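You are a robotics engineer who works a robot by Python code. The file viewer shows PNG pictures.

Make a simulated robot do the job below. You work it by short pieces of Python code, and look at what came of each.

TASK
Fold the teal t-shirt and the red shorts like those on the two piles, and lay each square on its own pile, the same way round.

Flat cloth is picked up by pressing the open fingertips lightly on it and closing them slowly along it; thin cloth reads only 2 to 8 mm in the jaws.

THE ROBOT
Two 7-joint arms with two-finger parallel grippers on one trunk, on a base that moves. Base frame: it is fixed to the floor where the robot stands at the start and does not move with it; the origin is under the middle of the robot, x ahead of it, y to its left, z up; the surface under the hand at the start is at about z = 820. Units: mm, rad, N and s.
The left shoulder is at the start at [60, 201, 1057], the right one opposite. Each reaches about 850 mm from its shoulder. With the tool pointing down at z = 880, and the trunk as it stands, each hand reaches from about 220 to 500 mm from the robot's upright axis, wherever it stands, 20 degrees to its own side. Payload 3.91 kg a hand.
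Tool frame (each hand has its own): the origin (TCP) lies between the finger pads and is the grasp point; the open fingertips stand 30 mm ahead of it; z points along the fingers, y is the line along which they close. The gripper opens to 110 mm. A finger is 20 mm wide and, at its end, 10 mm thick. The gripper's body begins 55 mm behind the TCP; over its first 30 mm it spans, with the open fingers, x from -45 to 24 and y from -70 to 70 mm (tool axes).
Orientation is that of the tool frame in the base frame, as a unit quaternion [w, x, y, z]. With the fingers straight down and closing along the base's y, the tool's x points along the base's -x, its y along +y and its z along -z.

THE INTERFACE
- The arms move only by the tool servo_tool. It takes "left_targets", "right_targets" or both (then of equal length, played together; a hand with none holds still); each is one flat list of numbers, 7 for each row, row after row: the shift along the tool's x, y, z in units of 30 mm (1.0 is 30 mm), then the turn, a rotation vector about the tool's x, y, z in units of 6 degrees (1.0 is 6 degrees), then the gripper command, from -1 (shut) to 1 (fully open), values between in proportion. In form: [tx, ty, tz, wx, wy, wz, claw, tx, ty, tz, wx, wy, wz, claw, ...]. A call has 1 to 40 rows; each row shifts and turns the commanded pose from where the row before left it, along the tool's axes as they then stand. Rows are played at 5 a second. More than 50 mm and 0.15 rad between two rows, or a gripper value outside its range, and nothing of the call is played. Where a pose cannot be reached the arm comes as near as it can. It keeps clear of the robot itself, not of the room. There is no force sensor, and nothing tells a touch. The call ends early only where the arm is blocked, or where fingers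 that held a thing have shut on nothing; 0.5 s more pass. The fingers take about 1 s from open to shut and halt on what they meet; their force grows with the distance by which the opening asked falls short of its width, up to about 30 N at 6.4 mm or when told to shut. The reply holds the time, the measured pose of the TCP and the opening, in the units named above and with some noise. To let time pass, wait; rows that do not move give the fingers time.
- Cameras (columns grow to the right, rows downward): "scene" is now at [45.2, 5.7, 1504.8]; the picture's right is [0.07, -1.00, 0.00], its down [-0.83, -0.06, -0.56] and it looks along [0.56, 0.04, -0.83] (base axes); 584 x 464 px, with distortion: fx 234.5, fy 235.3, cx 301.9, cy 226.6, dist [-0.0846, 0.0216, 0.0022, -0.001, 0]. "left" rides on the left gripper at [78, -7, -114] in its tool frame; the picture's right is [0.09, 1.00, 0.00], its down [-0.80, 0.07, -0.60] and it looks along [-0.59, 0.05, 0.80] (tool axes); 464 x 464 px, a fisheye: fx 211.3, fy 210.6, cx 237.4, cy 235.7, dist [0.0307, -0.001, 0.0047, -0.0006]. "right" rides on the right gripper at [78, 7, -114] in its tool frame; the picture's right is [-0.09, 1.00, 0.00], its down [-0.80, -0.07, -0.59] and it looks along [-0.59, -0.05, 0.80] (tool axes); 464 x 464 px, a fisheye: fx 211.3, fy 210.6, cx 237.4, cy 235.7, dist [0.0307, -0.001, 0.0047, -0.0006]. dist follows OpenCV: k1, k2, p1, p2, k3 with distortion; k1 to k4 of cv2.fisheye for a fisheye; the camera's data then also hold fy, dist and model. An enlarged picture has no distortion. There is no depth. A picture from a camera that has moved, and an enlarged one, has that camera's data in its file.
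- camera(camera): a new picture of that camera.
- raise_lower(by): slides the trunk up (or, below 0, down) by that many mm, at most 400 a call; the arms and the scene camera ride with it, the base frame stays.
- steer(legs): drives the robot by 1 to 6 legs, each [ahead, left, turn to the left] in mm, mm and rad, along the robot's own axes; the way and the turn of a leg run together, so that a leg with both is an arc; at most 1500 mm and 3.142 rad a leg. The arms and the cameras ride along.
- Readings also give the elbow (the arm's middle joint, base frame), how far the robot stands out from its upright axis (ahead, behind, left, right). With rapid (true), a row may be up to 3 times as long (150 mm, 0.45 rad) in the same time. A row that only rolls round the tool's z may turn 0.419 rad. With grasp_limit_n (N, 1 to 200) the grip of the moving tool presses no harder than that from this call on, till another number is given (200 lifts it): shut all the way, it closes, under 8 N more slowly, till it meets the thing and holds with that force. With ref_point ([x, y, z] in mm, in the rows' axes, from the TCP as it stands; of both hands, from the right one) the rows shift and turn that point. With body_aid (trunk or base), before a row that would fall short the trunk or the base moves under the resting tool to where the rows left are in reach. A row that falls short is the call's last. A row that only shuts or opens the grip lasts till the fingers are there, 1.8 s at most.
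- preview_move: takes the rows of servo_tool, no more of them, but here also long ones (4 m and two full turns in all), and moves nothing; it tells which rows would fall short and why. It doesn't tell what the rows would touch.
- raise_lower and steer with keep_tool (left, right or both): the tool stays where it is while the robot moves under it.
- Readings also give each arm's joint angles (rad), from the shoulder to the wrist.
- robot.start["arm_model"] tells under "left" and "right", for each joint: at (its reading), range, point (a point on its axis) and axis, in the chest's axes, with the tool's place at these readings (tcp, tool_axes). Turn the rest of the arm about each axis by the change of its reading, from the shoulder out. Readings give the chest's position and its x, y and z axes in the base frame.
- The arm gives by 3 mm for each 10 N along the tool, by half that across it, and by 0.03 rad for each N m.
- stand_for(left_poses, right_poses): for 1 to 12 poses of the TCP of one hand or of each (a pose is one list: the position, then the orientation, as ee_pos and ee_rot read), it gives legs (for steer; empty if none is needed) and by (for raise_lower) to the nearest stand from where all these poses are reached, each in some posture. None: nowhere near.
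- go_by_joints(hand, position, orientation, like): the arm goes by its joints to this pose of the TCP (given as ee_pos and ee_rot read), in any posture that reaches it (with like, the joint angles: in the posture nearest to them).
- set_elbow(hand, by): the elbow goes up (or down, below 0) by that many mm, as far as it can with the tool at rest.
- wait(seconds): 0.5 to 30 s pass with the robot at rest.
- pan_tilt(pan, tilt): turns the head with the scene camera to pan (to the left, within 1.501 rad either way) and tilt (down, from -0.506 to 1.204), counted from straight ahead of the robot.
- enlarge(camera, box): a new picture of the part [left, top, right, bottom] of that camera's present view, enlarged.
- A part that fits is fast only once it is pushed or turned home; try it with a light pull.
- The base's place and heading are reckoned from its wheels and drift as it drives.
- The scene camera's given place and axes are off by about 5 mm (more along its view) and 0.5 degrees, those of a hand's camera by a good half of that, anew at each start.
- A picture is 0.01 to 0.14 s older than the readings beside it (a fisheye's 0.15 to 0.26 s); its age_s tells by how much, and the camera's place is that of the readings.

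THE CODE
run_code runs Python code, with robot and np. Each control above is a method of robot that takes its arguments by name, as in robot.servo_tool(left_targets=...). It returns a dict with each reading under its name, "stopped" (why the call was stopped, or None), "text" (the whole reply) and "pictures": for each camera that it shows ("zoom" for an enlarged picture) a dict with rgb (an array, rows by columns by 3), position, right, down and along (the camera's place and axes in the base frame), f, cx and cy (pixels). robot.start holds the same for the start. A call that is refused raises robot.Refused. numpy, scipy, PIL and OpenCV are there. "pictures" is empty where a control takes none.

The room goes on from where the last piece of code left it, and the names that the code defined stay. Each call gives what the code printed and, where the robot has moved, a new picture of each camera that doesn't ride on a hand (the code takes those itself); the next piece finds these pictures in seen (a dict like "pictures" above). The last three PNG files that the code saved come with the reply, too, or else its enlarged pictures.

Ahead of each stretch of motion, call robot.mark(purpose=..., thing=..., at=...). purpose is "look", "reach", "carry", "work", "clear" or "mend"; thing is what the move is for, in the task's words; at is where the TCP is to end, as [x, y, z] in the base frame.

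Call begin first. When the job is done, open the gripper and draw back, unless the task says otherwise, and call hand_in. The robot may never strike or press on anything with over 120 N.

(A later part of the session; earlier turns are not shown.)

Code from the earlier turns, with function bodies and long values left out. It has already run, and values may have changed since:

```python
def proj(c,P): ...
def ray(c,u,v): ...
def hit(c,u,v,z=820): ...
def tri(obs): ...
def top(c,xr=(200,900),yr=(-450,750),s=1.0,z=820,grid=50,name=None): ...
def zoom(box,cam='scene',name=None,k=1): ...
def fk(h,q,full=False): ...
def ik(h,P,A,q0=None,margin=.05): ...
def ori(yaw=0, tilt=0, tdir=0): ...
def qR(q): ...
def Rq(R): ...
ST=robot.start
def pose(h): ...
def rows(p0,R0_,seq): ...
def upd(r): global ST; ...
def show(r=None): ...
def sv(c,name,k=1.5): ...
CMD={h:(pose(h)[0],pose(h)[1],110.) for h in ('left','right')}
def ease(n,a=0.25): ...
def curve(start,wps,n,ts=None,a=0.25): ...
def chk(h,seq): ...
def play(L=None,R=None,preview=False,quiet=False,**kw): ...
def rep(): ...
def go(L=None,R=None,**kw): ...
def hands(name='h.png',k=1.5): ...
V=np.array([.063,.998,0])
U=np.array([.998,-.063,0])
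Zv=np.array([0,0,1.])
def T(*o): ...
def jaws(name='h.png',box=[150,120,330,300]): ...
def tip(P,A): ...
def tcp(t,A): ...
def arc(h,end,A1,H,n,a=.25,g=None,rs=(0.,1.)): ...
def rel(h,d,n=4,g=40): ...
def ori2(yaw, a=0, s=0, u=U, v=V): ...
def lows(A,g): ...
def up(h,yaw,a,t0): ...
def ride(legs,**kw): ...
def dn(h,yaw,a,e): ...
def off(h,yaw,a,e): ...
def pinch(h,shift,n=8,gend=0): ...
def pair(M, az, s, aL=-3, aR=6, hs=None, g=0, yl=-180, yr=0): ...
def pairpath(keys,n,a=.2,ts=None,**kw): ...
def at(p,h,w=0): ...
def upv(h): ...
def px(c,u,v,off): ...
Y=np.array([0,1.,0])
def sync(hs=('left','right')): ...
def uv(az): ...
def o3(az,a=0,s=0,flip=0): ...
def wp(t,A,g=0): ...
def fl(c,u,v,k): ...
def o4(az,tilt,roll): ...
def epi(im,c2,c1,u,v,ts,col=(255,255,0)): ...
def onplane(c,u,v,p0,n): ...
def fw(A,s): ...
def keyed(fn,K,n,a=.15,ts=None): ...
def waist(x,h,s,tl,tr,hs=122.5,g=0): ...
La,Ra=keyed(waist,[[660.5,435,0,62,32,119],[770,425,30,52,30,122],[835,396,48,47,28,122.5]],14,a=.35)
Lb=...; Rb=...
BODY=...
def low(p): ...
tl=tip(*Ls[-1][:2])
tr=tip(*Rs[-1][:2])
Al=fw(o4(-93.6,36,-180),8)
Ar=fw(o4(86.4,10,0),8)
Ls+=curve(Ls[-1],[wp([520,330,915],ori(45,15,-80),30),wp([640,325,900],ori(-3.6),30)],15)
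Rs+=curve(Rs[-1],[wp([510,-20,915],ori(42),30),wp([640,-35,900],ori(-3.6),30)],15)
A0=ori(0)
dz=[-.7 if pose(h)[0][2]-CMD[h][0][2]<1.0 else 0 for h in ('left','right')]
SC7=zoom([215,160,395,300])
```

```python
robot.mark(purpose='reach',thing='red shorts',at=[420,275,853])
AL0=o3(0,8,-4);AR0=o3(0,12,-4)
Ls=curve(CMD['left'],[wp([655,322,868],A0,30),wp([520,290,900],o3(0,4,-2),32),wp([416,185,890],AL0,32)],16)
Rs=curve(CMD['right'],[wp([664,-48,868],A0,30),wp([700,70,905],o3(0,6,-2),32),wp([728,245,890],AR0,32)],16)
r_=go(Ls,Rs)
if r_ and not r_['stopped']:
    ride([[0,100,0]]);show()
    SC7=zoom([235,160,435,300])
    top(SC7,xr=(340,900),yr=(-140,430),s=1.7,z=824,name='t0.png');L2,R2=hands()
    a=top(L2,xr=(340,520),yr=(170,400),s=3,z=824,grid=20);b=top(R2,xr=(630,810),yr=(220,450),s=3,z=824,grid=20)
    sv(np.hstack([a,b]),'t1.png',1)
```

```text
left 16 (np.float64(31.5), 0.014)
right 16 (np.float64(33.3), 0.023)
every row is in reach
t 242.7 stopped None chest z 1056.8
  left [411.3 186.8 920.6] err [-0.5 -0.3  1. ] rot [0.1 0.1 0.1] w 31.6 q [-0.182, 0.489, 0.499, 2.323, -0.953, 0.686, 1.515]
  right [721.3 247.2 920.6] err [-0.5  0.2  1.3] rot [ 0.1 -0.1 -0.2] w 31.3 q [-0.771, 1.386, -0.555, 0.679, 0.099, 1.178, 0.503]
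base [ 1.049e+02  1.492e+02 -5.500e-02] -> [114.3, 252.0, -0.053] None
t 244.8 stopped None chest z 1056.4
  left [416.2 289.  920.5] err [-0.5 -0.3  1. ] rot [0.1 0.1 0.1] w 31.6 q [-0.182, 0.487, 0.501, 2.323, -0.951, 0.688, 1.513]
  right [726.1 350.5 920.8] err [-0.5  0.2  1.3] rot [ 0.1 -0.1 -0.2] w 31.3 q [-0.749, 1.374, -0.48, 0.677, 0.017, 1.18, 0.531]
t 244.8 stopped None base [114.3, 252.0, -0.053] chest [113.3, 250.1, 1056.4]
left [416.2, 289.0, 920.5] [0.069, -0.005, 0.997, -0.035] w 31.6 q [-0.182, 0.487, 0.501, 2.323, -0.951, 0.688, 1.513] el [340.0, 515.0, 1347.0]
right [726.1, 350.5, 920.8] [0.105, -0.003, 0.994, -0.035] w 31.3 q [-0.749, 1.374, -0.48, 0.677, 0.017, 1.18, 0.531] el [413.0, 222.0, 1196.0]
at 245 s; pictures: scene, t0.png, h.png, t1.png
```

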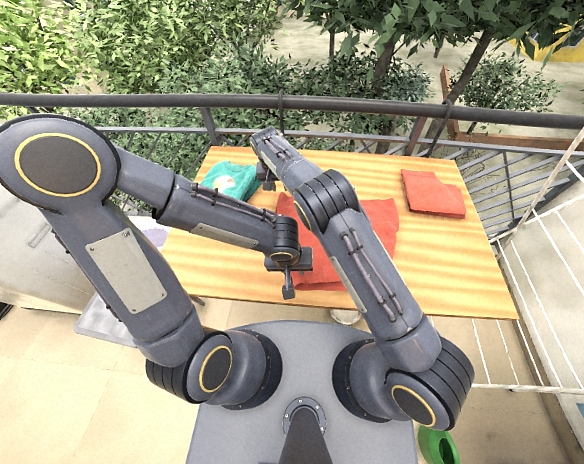

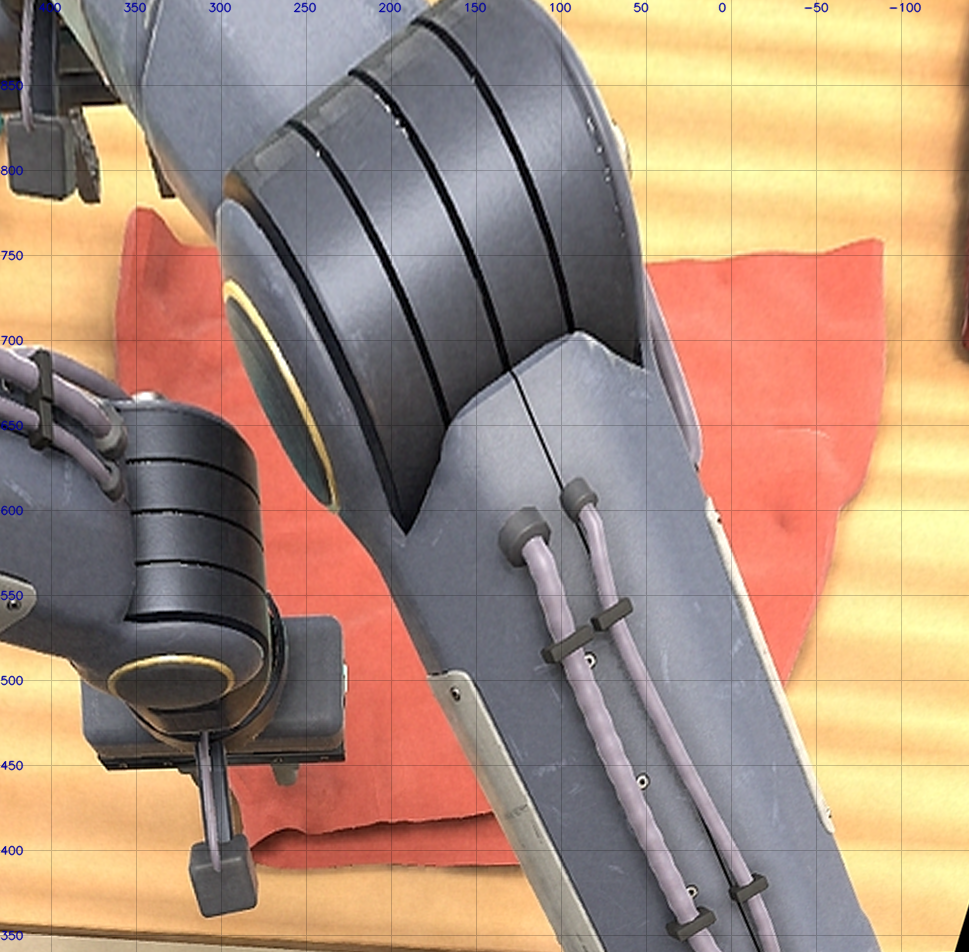

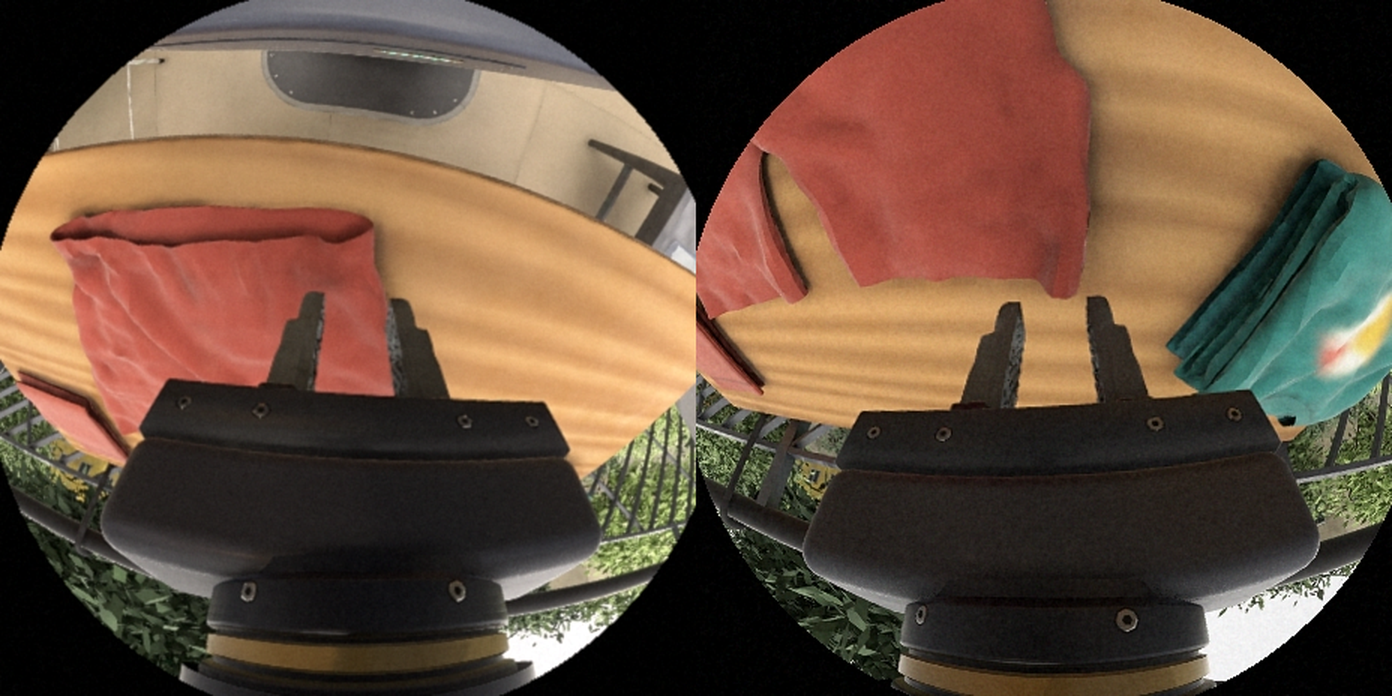

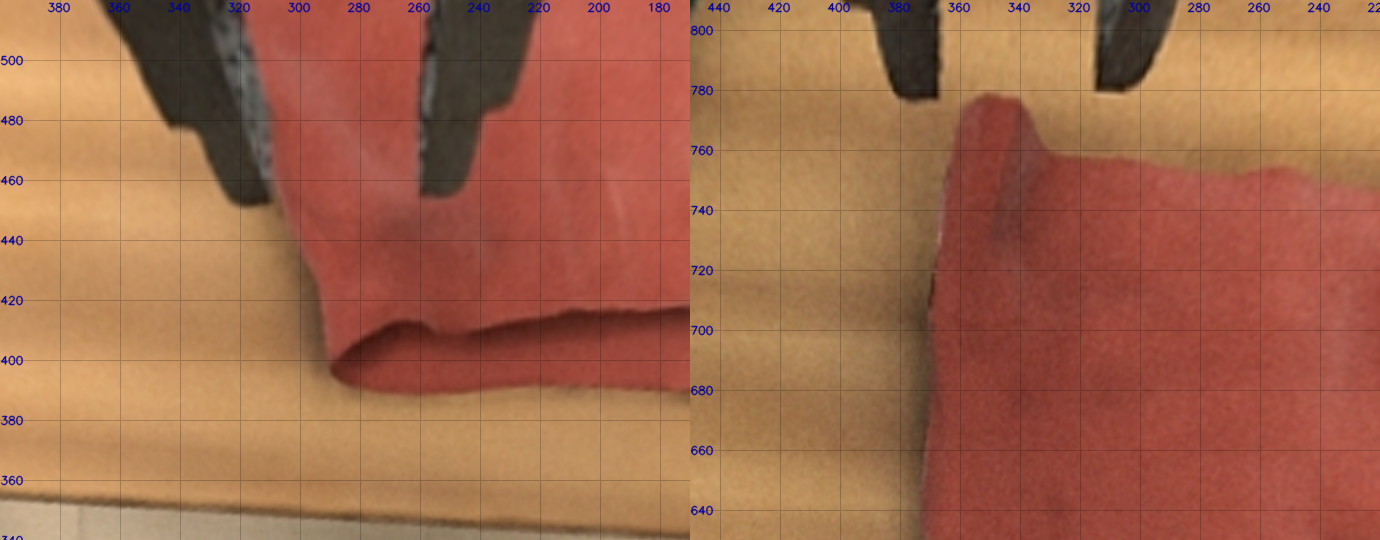

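```python
sync()
tL=np.array([424,285,822.0]);tR=np.array([738,356,822.5])
robot.mark(purpose='reach',thing='red shorts',at=tcp(tL,AL0).tolist())
r_=go(curve(CMD['left'],[wp(tL+[0,0,30],AL0,32),wp(tL,AL0,32)],8,a=.4),curve(CMD['right'],[wp(tR+[0,0,30],AR0,32),wp(tR,AR0,32)],8,a=.4))
a,b=jaws('za.png')
if r_ and not r_['stopped']:
    dz=[-.5 if pose(h)[0][2]-CMD[h][0][2]<1.1 else .5 for h in ('left','right')];print(dz)
    robot.mark(purpose='work',thing='red shorts',at=(CMD['left'][0]-13*Y).tolist())
    play(pinch('left',-13*Y+dz[0]*Zv,n=7),pinch('right',-13*Y+dz[1]*Zv,n=7))
    jaws();
```

```text
left 8 (np.float64(12.0), 0.002)
right 8 (np.float64(12.1), 0.001)
every row is in reach
t 246.8 stopped None chest z 1056.5
  left [418.5 286.6 853. ] err [-1.3 -0.5  1.4] rot [0.1 0.1 0.3] w 31.6 q [-0.297, 0.703, 0.274, 2.342, -1.337, 0.513, 1.85]
  right [730.6 357.4 852.2] err [-1.2 -0.6  0.4] rot [ 0.1 -0.1 -0.1] w 31.3 q [-0.714, 1.499, -0.469, 0.639, 0.017, 1.089, 0.555]
[0.5, -0.5]
t 248.6 stopped None chest z 1056.5
  left [418.6 274.1 854.7] err [-1.2  0.   2.6] rot [-0.   0.2 -0.2] w 3.2 q [-0.318, 0.721, 0.293, 2.314, -1.304, 0.531, 1.84]
  right [731.1 345.3 852.5] err [-0.7  0.3  1.2] rot [-0.   0.2  0. ] w 2.7 q [-0.705, 1.473, -0.468, 0.682, 0.016, 1.068, 0.538]
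at 249 s; pictures: scene, za.png, h.png
```

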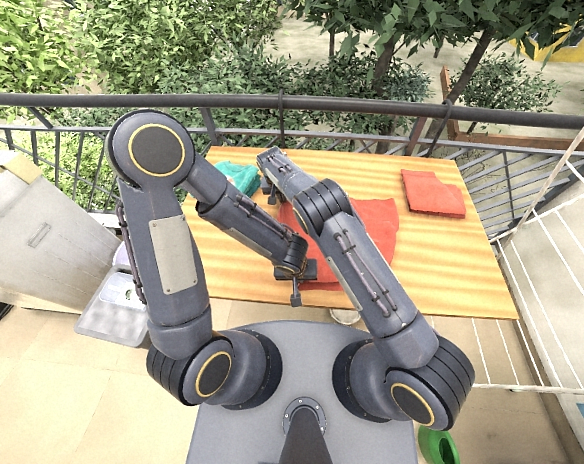

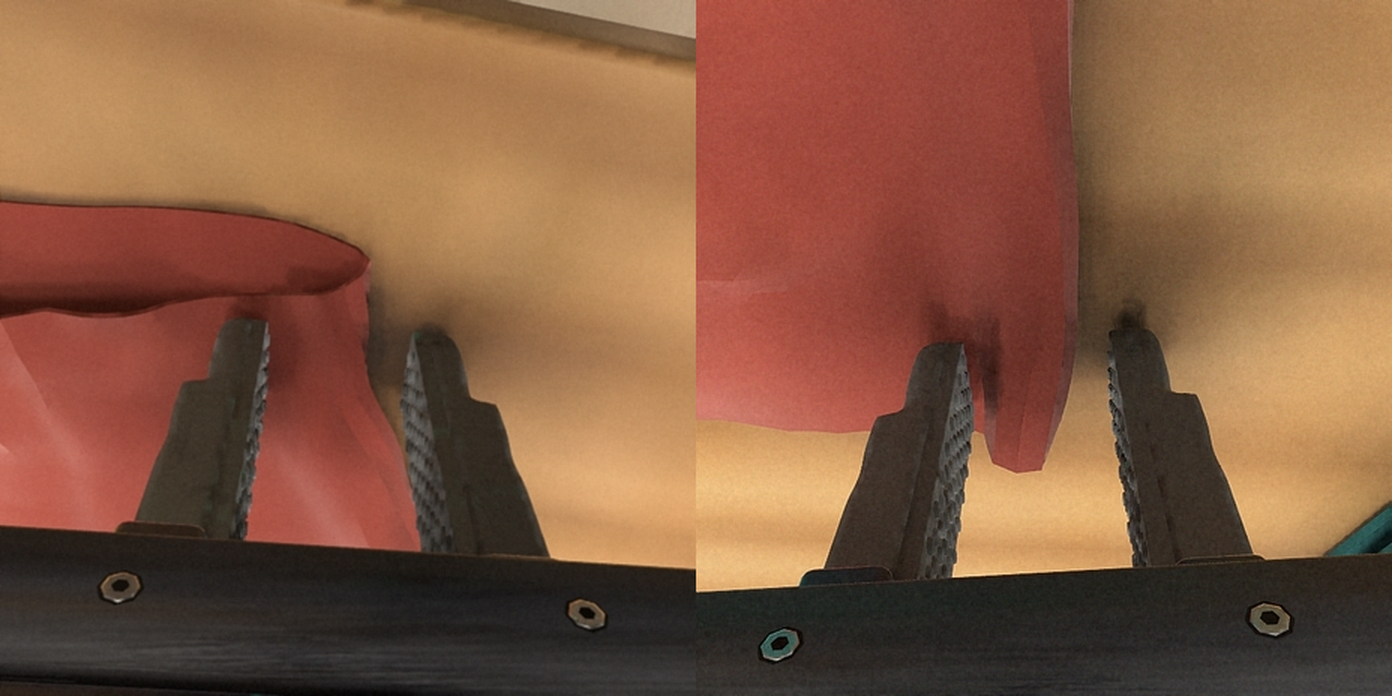

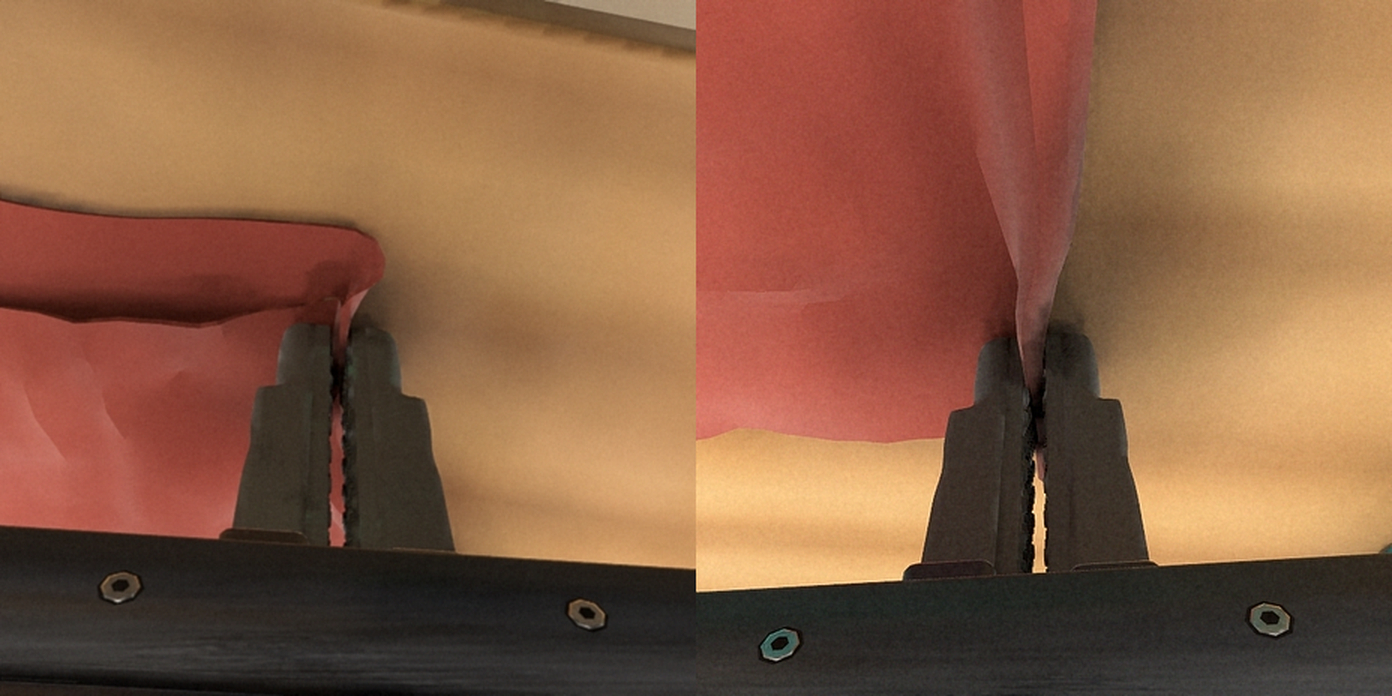

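```python
robot.mark(purpose='work',thing='red shorts',at=[730,-70,865])
Ls=curve(CMD['left'],[wp([424,265,846],o3(0,8,-1)),wp([424,248,876],o3(0,8,4)),wp([424,225,898],o3(0,8,8))],12,ts=[0,.35,.7,1])
Rs=curve(CMD['right'],[wp([738,318,885],o3(0,12,-1)),wp([737,275,945],o3(0,12,4)),wp([736,220,980],o3(0,12,8))],12,ts=[0,.35,.7,1])
r_=go(Ls,Rs)
if r_ and not r_['stopped'] and min(ST['left_gripper_width'],ST['right_gripper_width'])>1.5:
    ride([[8,-145,0]]);show()
    SC7=zoom([215,160,415,305],name='za.png',k=1.5)
    L2,R2=hands()
    a=top(L2,xr=(340,800),yr=(-130,250),s=1.7,z=824,grid=20);b=top(R2,xr=(340,800),yr=(-130,250),s=1.7,z=824,grid=20)
    sv(np.hstack([a,b]),'t1.png',1)
```

```text
left 12 (np.float64(11.1), 0.025)
right 12 (np.float64(22.4), 0.025)
every row is in reach
t 251.9 stopped None chest z 1056.8
  left [418.8 219.3 928. ] err [-1.  -1.6  0.6] rot [-0.1 -0.  -0. ] w 3.2 q [-0.466, 0.721, 0.489, 2.054, -0.897, 1.014, 1.628]
  right [ 729.   215.  1009.5] err [-0.8 -0.9  0.4] rot [-0.2  0.2  0.1] w 2.7 q [-0.571, 0.949, -0.387, 1.042, 0.065, 1.065, 0.257]
base [ 1.143e+02  2.521e+02 -5.300e-02] -> [114.7, 97.4, -0.045] None
t 253.7 stopped None chest z 1056.8
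  left [419.4  68.  927.7] err [-1.  -1.6  0.6] rot [-0.1 -0.  -0. ] w 3.2 q [-0.468, 0.723, 0.489, 2.053, -0.895, 1.018, 1.628]
  right [ 729.1   64.4 1009. ] err [-0.8 -0.9  0.4] rot [-0.2  0.2  0.1] w 2.7 q [-0.572, 0.942, -0.387, 1.056, 0.066, 1.051, 0.255]
t 253.7 stopped None base [114.7, 97.4, -0.045] chest [113.9, 97.3, 1056.8]
left [419.4, 68.0, 927.7] [0.069, 0.005, 0.995, 0.071] w 3.2 q [-0.468, 0.723, 0.489, 2.053, -0.895, 1.018, 1.628] el [380.0, 279.0, 1330.0]
right [729.1, 64.4, 1009.0] [0.105, 0.005, 0.992, 0.071] w 2.7 q [-0.572, 0.942, -0.387, 1.056, 0.066, 1.051, 0.255] el [395.0, -46.0, 1294.0]
at 254 s; pictures: scene, za.png, h.png, t1.png
```

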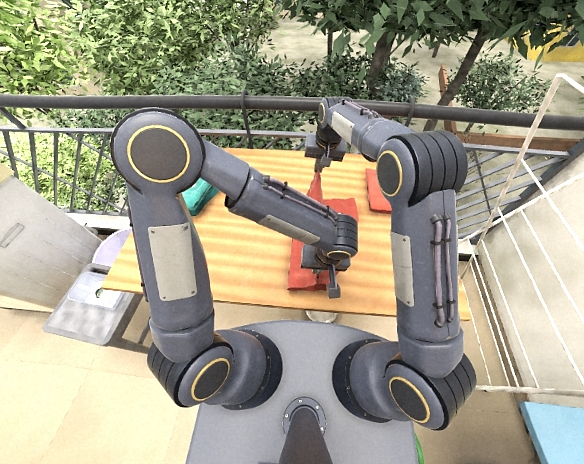

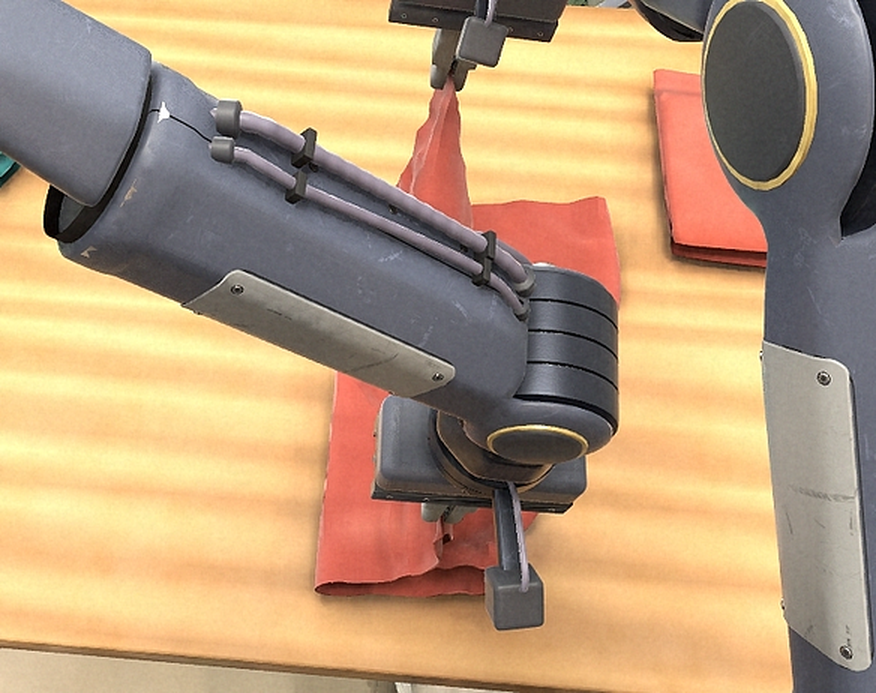

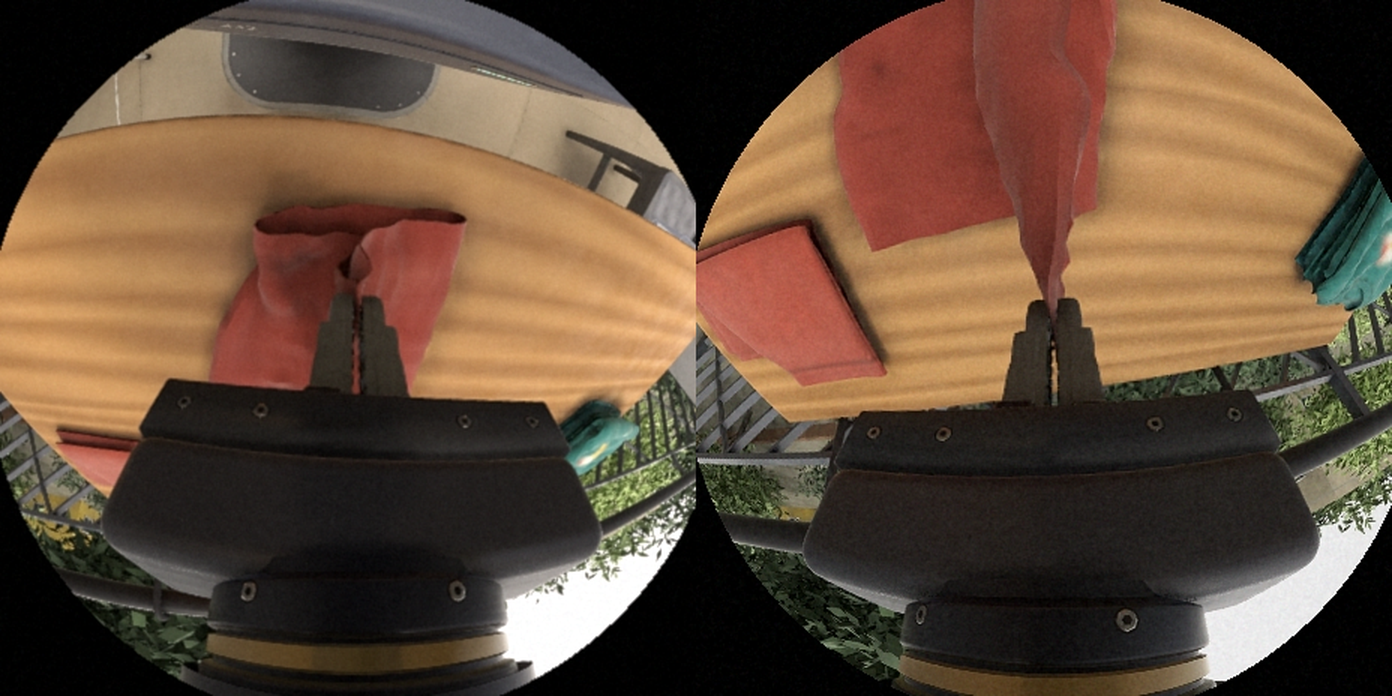

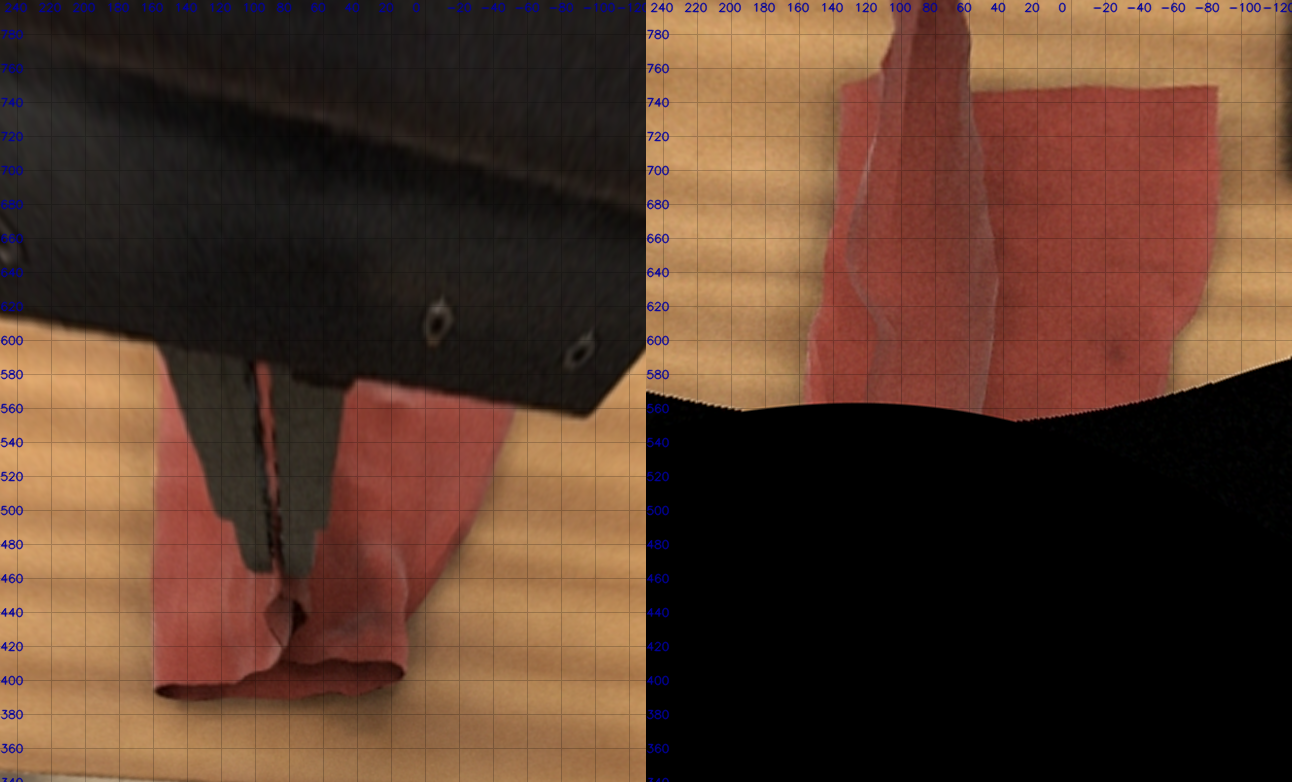

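```python
sync()
eL=np.array([427,36,839.]);eR=np.array([735,-61,839.])
AL=o3(0,8,35);AR=o3(0,12,35)
robot.mark(purpose='work',thing='red shorts',at=tcp(eR,AR).tolist())
Ls=curve(CMD['left'],[wp([425,56,880],o3(0,8,18)),wp([426,43,858],o3(0,8,28)),wp(eL,AL)],13,ts=[0,.35,.7,1])
Rs=curve(CMD['right'],[wp([735,8,942],o3(0,12,18)),wp([735,-38,885],o3(0,12,28)),wp(eR,AR)],13,ts=[0,.35,.7,1])
go(Ls,Rs)
L2,R2=hands()
a=top(L2,xr=(340,800),yr=(-130,250),s=1.7,z=826,grid=20);b=top(R2,xr=(340,800),yr=(-130,250),s=1.7,z=826,grid=20)
sv(np.hstack([a,b]),'t1.png',1)
```

```text
left 13 (np.float64(8.2), 0.047)
right 13 (np.float64(21.8), 0.047)
every row is in reach
t 257.9 stopped None chest z 1056.8
  left [422.   18.9 863.7] err [-0.8 -0.1  0.4] rot [-0.1 -0.2  0. ] w 3.2 q [-0.747, 1.19, 0.332, 1.634, -0.867, 1.417, 1.637]
  right [727.4 -78.2 863. ] err [-1.4 -0.4 -0. ] rot [ 0.2 -0.1  0.1] w 2.7 q [0.126, 0.988, -0.003, 1.243, 0.412, 0.801, -0.417]
at 258 s; pictures: scene, h.png, t1.png
```

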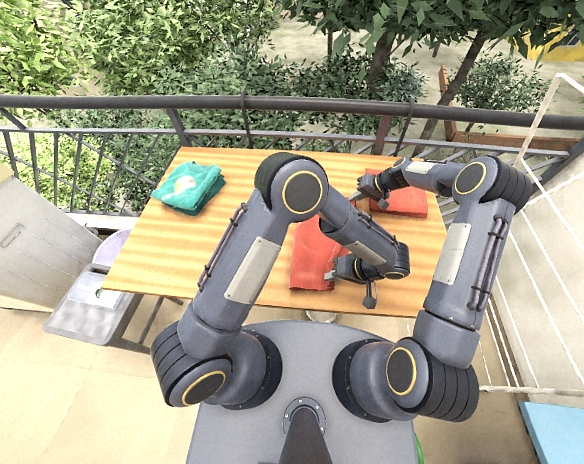

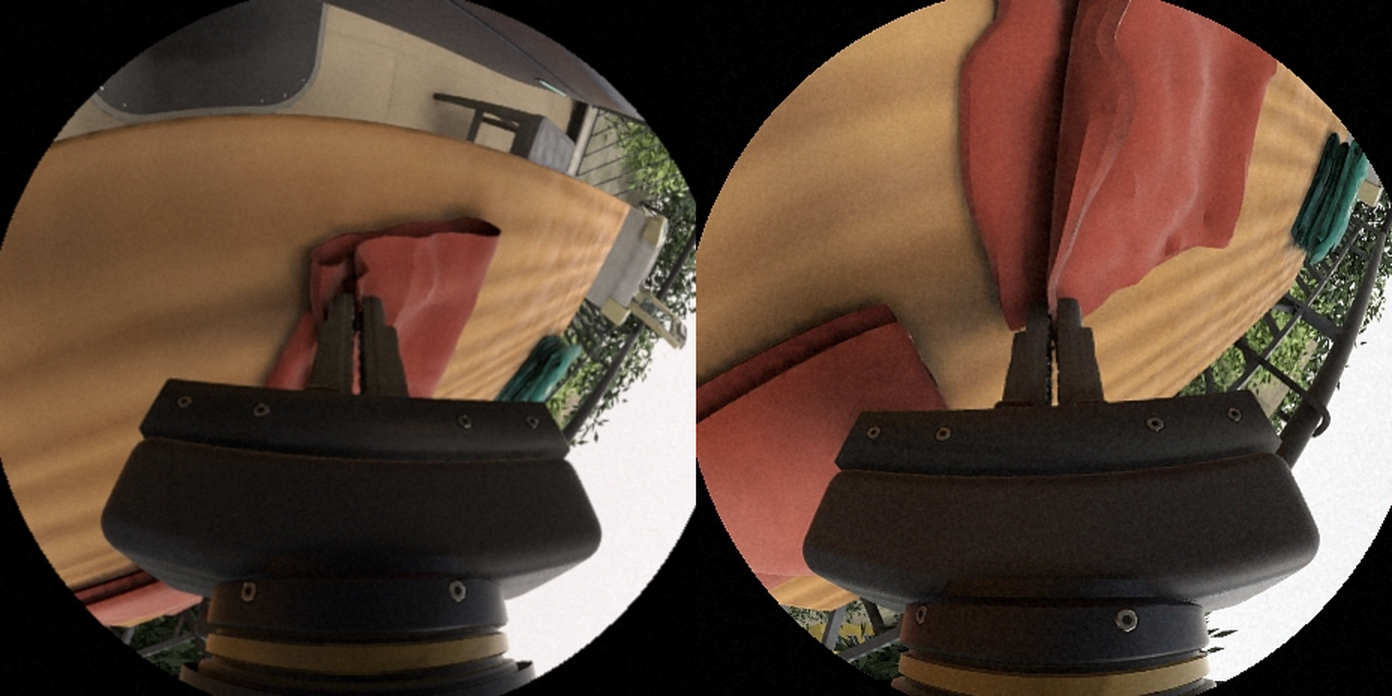

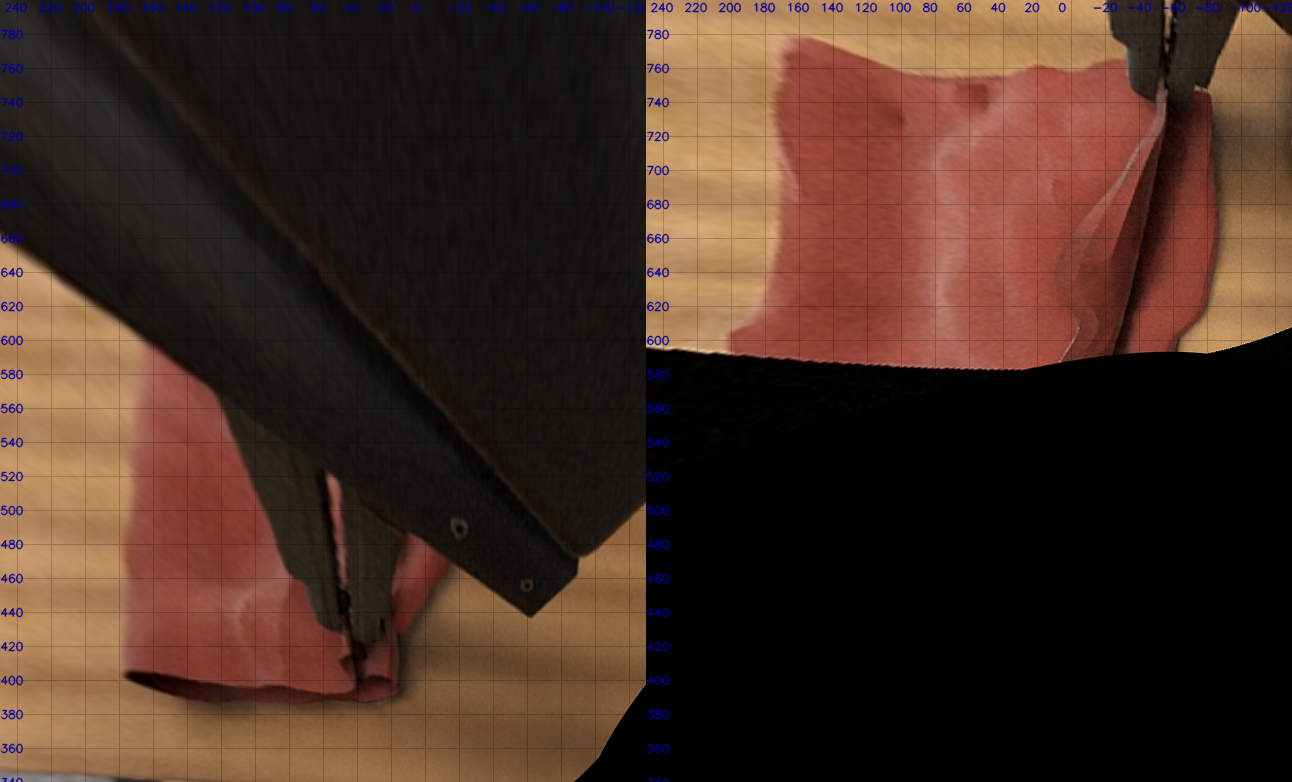

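```python
robot.mark(purpose='clear',thing='red shorts',at=[660,-20,915])
def off2(h,a,e,end):
    S=rel(h,upv(h)*6,n=3,g=16)
    w=[(-18,-1,24,16),(-42,-3,12,18),(-50,35,4,24)]
    S+=curve(S[-1],[wp(e+Y*d+Zv*z,o3(0,a,s),g) for d,z,s,g in w]+[wp(end,o3(0,a,0),30)],14,ts=[0,.22,.45,.68,1])
    return S
go(off2('left',8,eL,[490,70,895]),off2('right',10,eR,[670,-20,895]))
L2,R2=hands()
a=top(L2,xr=(340,800),yr=(-130,250),s=1.7,z=828,grid=20);b=top(R2,xr=(340,800),yr=(-130,250),s=1.7,z=828,grid=20)
sv(np.hstack([a,b]),'t1.png',1)
SC7=zoom([260,170,400,305],name='za.png',k=1.5)
```

```text
left 17 (np.float64(33.0), 0.079)
right 17 (np.float64(35.0), 0.079)
every row is in reach
t 262.7 stopped None chest z 1057.1
  left [485.1  69.9 925.6] err [-0.7 -0.1  0.9] rot [ 0.2 -0.   0. ] w 28.6 q [-0.293, 0.724, 0.48, 1.962, -0.927, 0.901, 1.445]
  right [663.4 -19.6 925. ] err [-1.4  0.4  0.5] rot [0.2 0.  0.1] w 28.6 q [-0.599, 0.862, -0.518, 1.497, 0.026, 0.759, 0.162]
at 263 s; pictures: scene, h.png, t1.png, za.png
```

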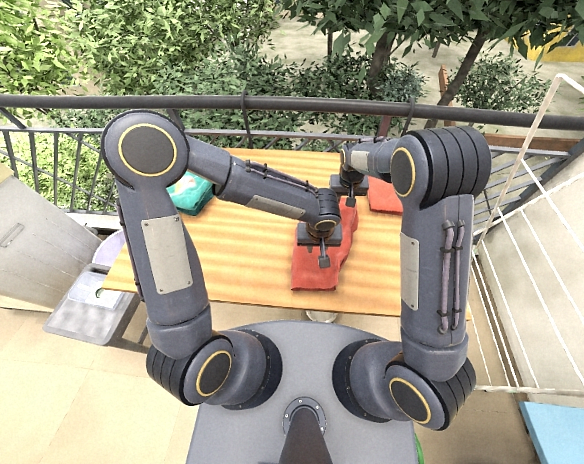

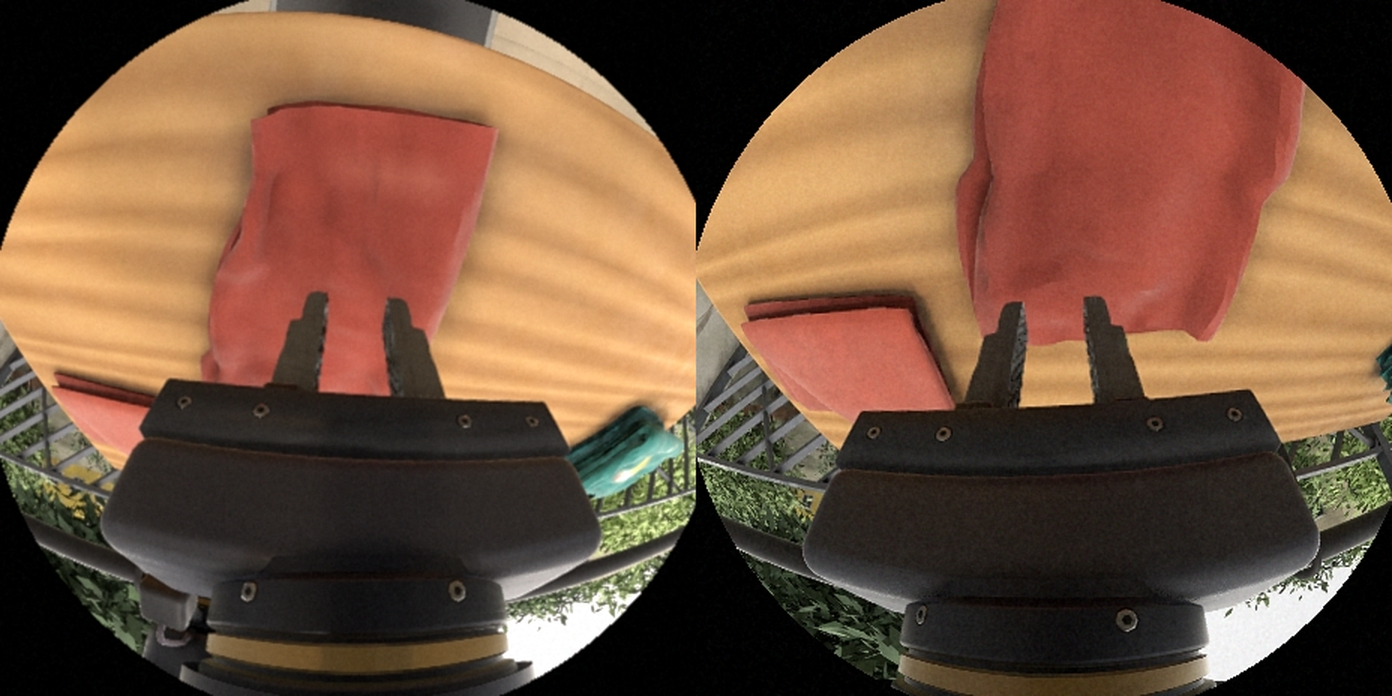

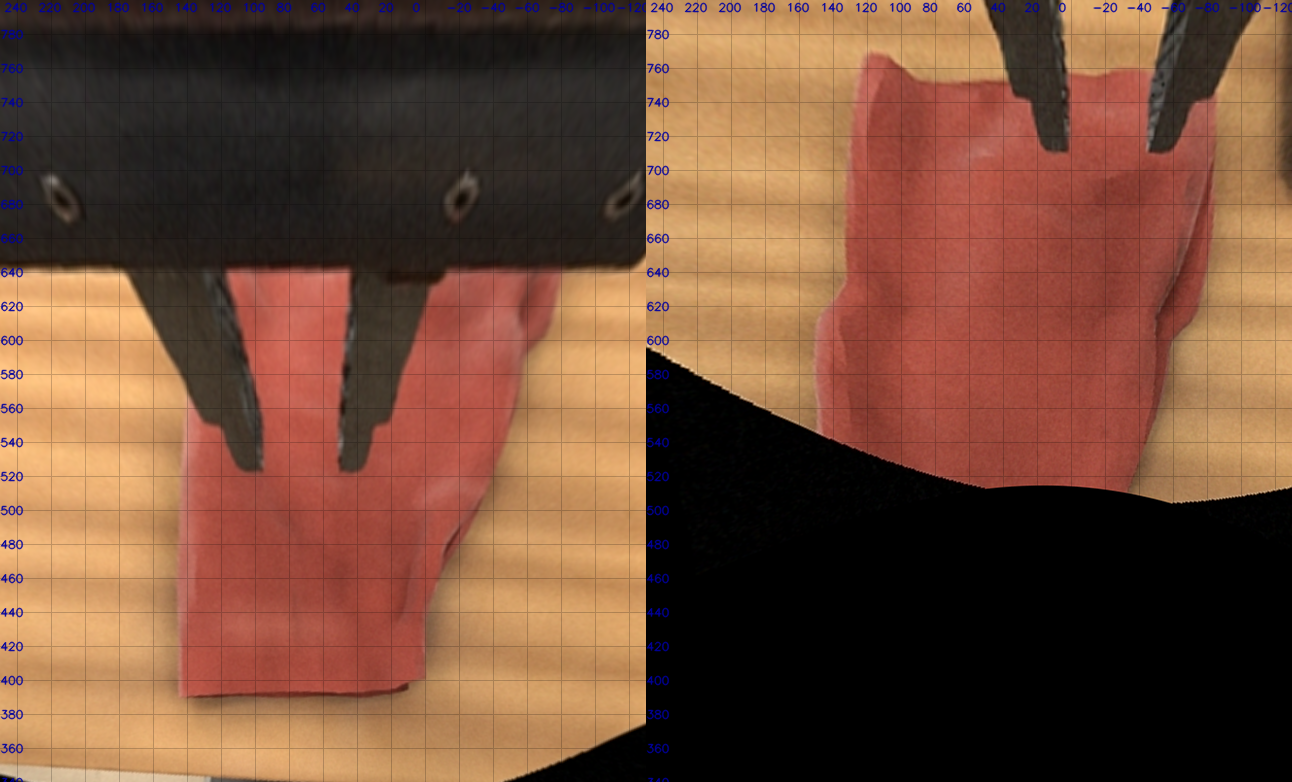

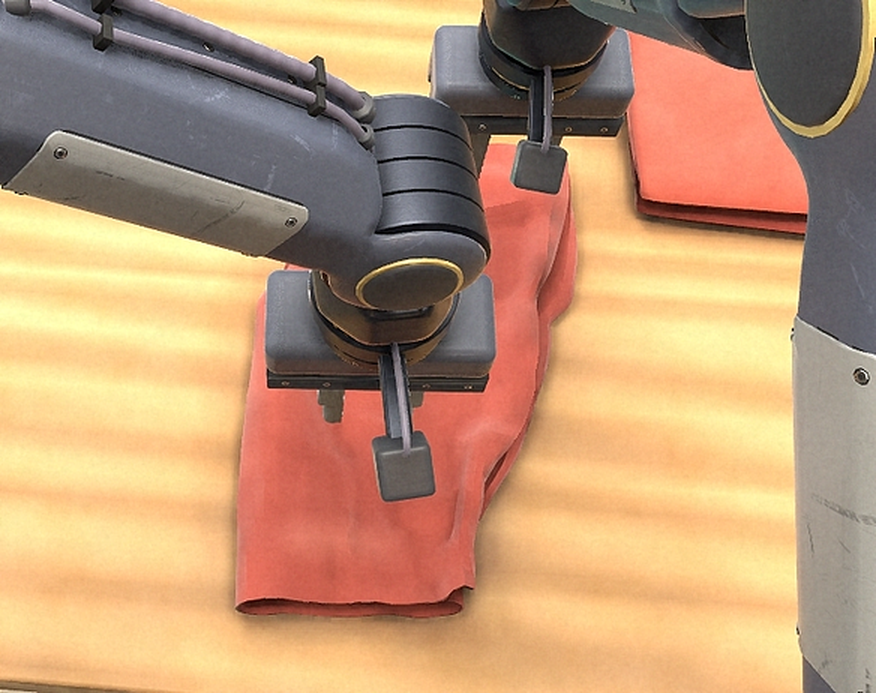

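```python
sync()
AL0=o3(90,-5,7,-180);AR0=o3(90,5,7)
robot.mark(purpose='reach',thing='red shorts',at=[747,112,853])
Ls=curve(CMD['left'],[wp([610,140,905],o3(135,-2,3,-180),32),wp([735,114,890],o3(93,-5,7,-180),34),wp([744,110,862],AL0,36)],17,ts=[0,.42,.85,1])
Rs=curve(CMD['right'],[wp([705,-60,900],o3(45,6,3),32),wp([740,-66,888],o3(87,5,7),34),wp([744,-66,862],AR0,36)],17,ts=[0,.42,.85,1])
go(Ls,Rs);show()
L2,R2=hands()
a=top(L2,xr=(640,820),yr=(0,200),s=3,z=826,grid=20);b=top(R2,xr=(640,820),yr=(-140,60),s=3,z=826,grid=20)
sv(np.hstack([a,b]),'t1.png',1)
SC7=zoom([260,170,400,305]);top(SC7,xr=(340,820),yr=(-140,230),s=1.8,z=827,name='t0.png');
```

```text
left 17 (np.float64(26.7), 0.136)
right 17 (np.float64(11.3), 0.135)
every row is in reach
t 267.1 stopped None chest z 1057.2
  left [746.8 112.5 892. ] err [-0.8 -0.1  0.3] rot [-0.2 -0.   0. ] w 34.5 q [-0.012, 1.335, 0.737, 0.696, -0.92, 1.506, -0.99]
  right [747.4 -68.8 892.5] err [-0.2 -0.2  0.8] rot [-0.1 -0.2 -0.1] w 35.5 q [-0.119, 1.19, -0.059, 0.724, -0.204, 1.379, -1.443]
t 267.1 stopped None base [114.8, 97.4, -0.045] chest [115.0, 97.3, 1057.2]
left [746.8, 112.5, 892.0] [-0.011, 0.703, 0.707, -0.075] w 34.5 q [-0.012, 1.335, 0.737, 0.696, -0.92, 1.506, -0.99] el [510.0, 303.0, 1133.0]
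right [747.4, -68.8, 892.5] [-0.012, -0.703, 0.708, 0.072] w 35.5 q [-0.119, 1.19, -0.059, 0.724, -0.204, 1.379, -1.443] el [473.0, -129.0, 1188.0]
at 267 s; pictures: scene, h.png, t1.png, t0.png
```

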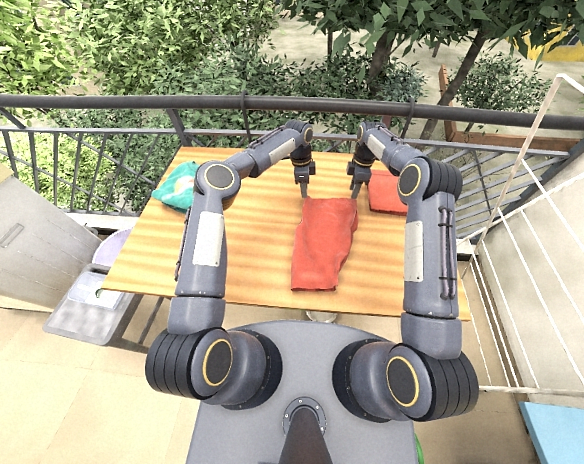

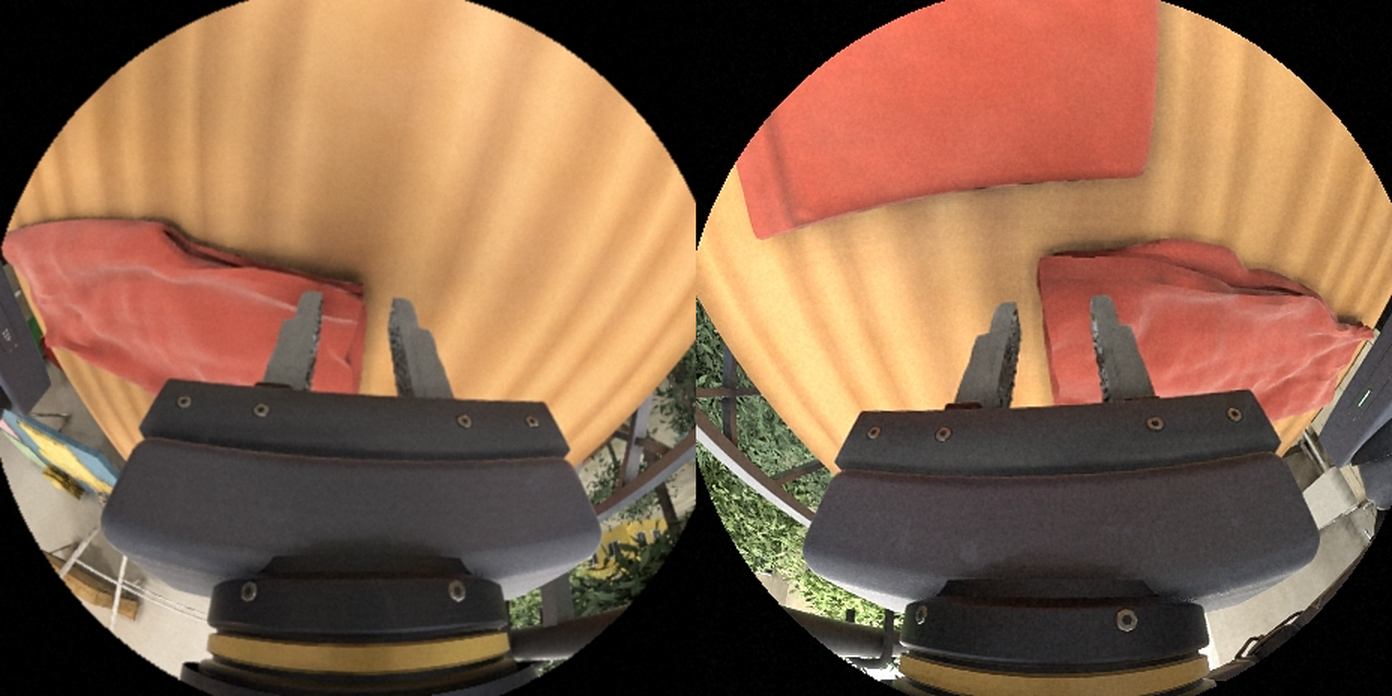

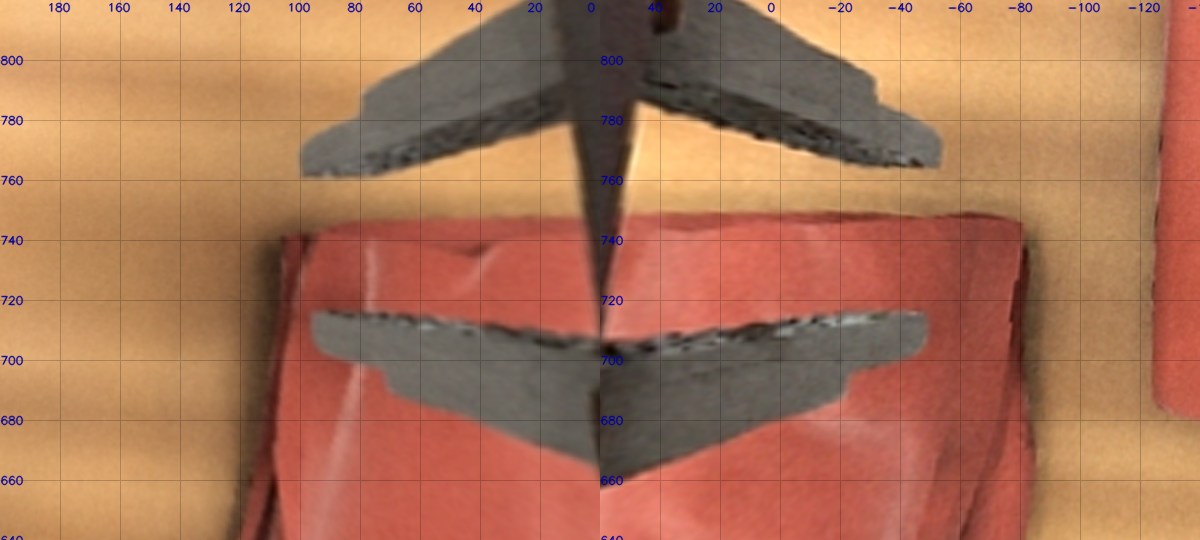

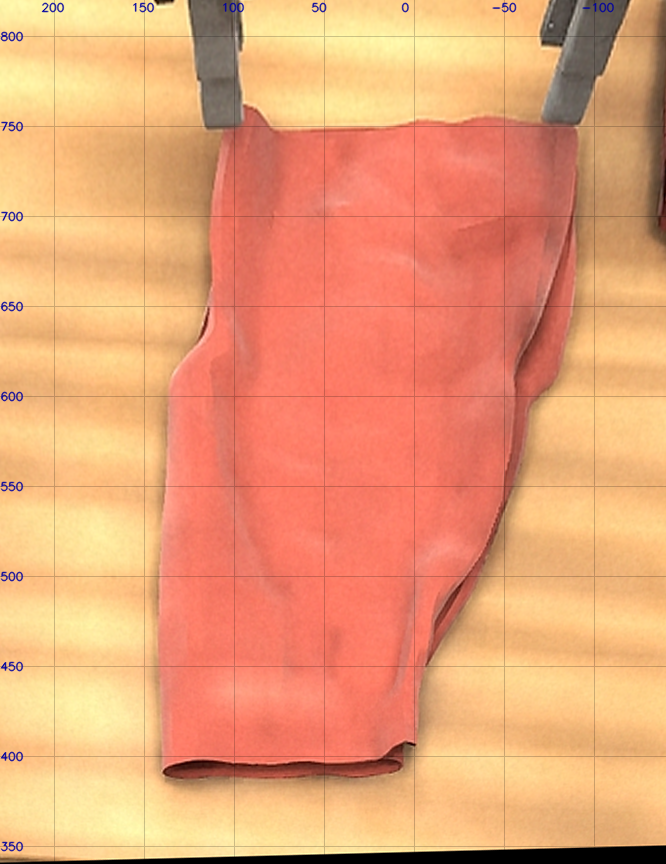

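```python
c=robot.camera(camera='scene')['pictures']['scene']
z=zoom([150,60,460,370],name='z.png',k=1.3)
top(z,xr=(330,950),yr=(-420,250),s=1.4,z=826,name='t.png')
a,b=hands()
rep()
```

```text
t 267.1 stopped None chest z 1057.2
  left [746.8 112.5 892. ] err [-0.8 -0.1  0.3] rot [-0.2 -0.   0. ] w 34.5 q [-0.012, 1.335, 0.737, 0.696, -0.92, 1.506, -0.99]
  right [747.4 -68.8 892.5] err [-0.2 -0.2  0.8] rot [-0.1 -0.2 -0.1] w 35.5 q [-0.119, 1.19, -0.059, 0.724, -0.204, 1.379, -1.443]
at 267 s; pictures: z.png, t.png, h.png
```

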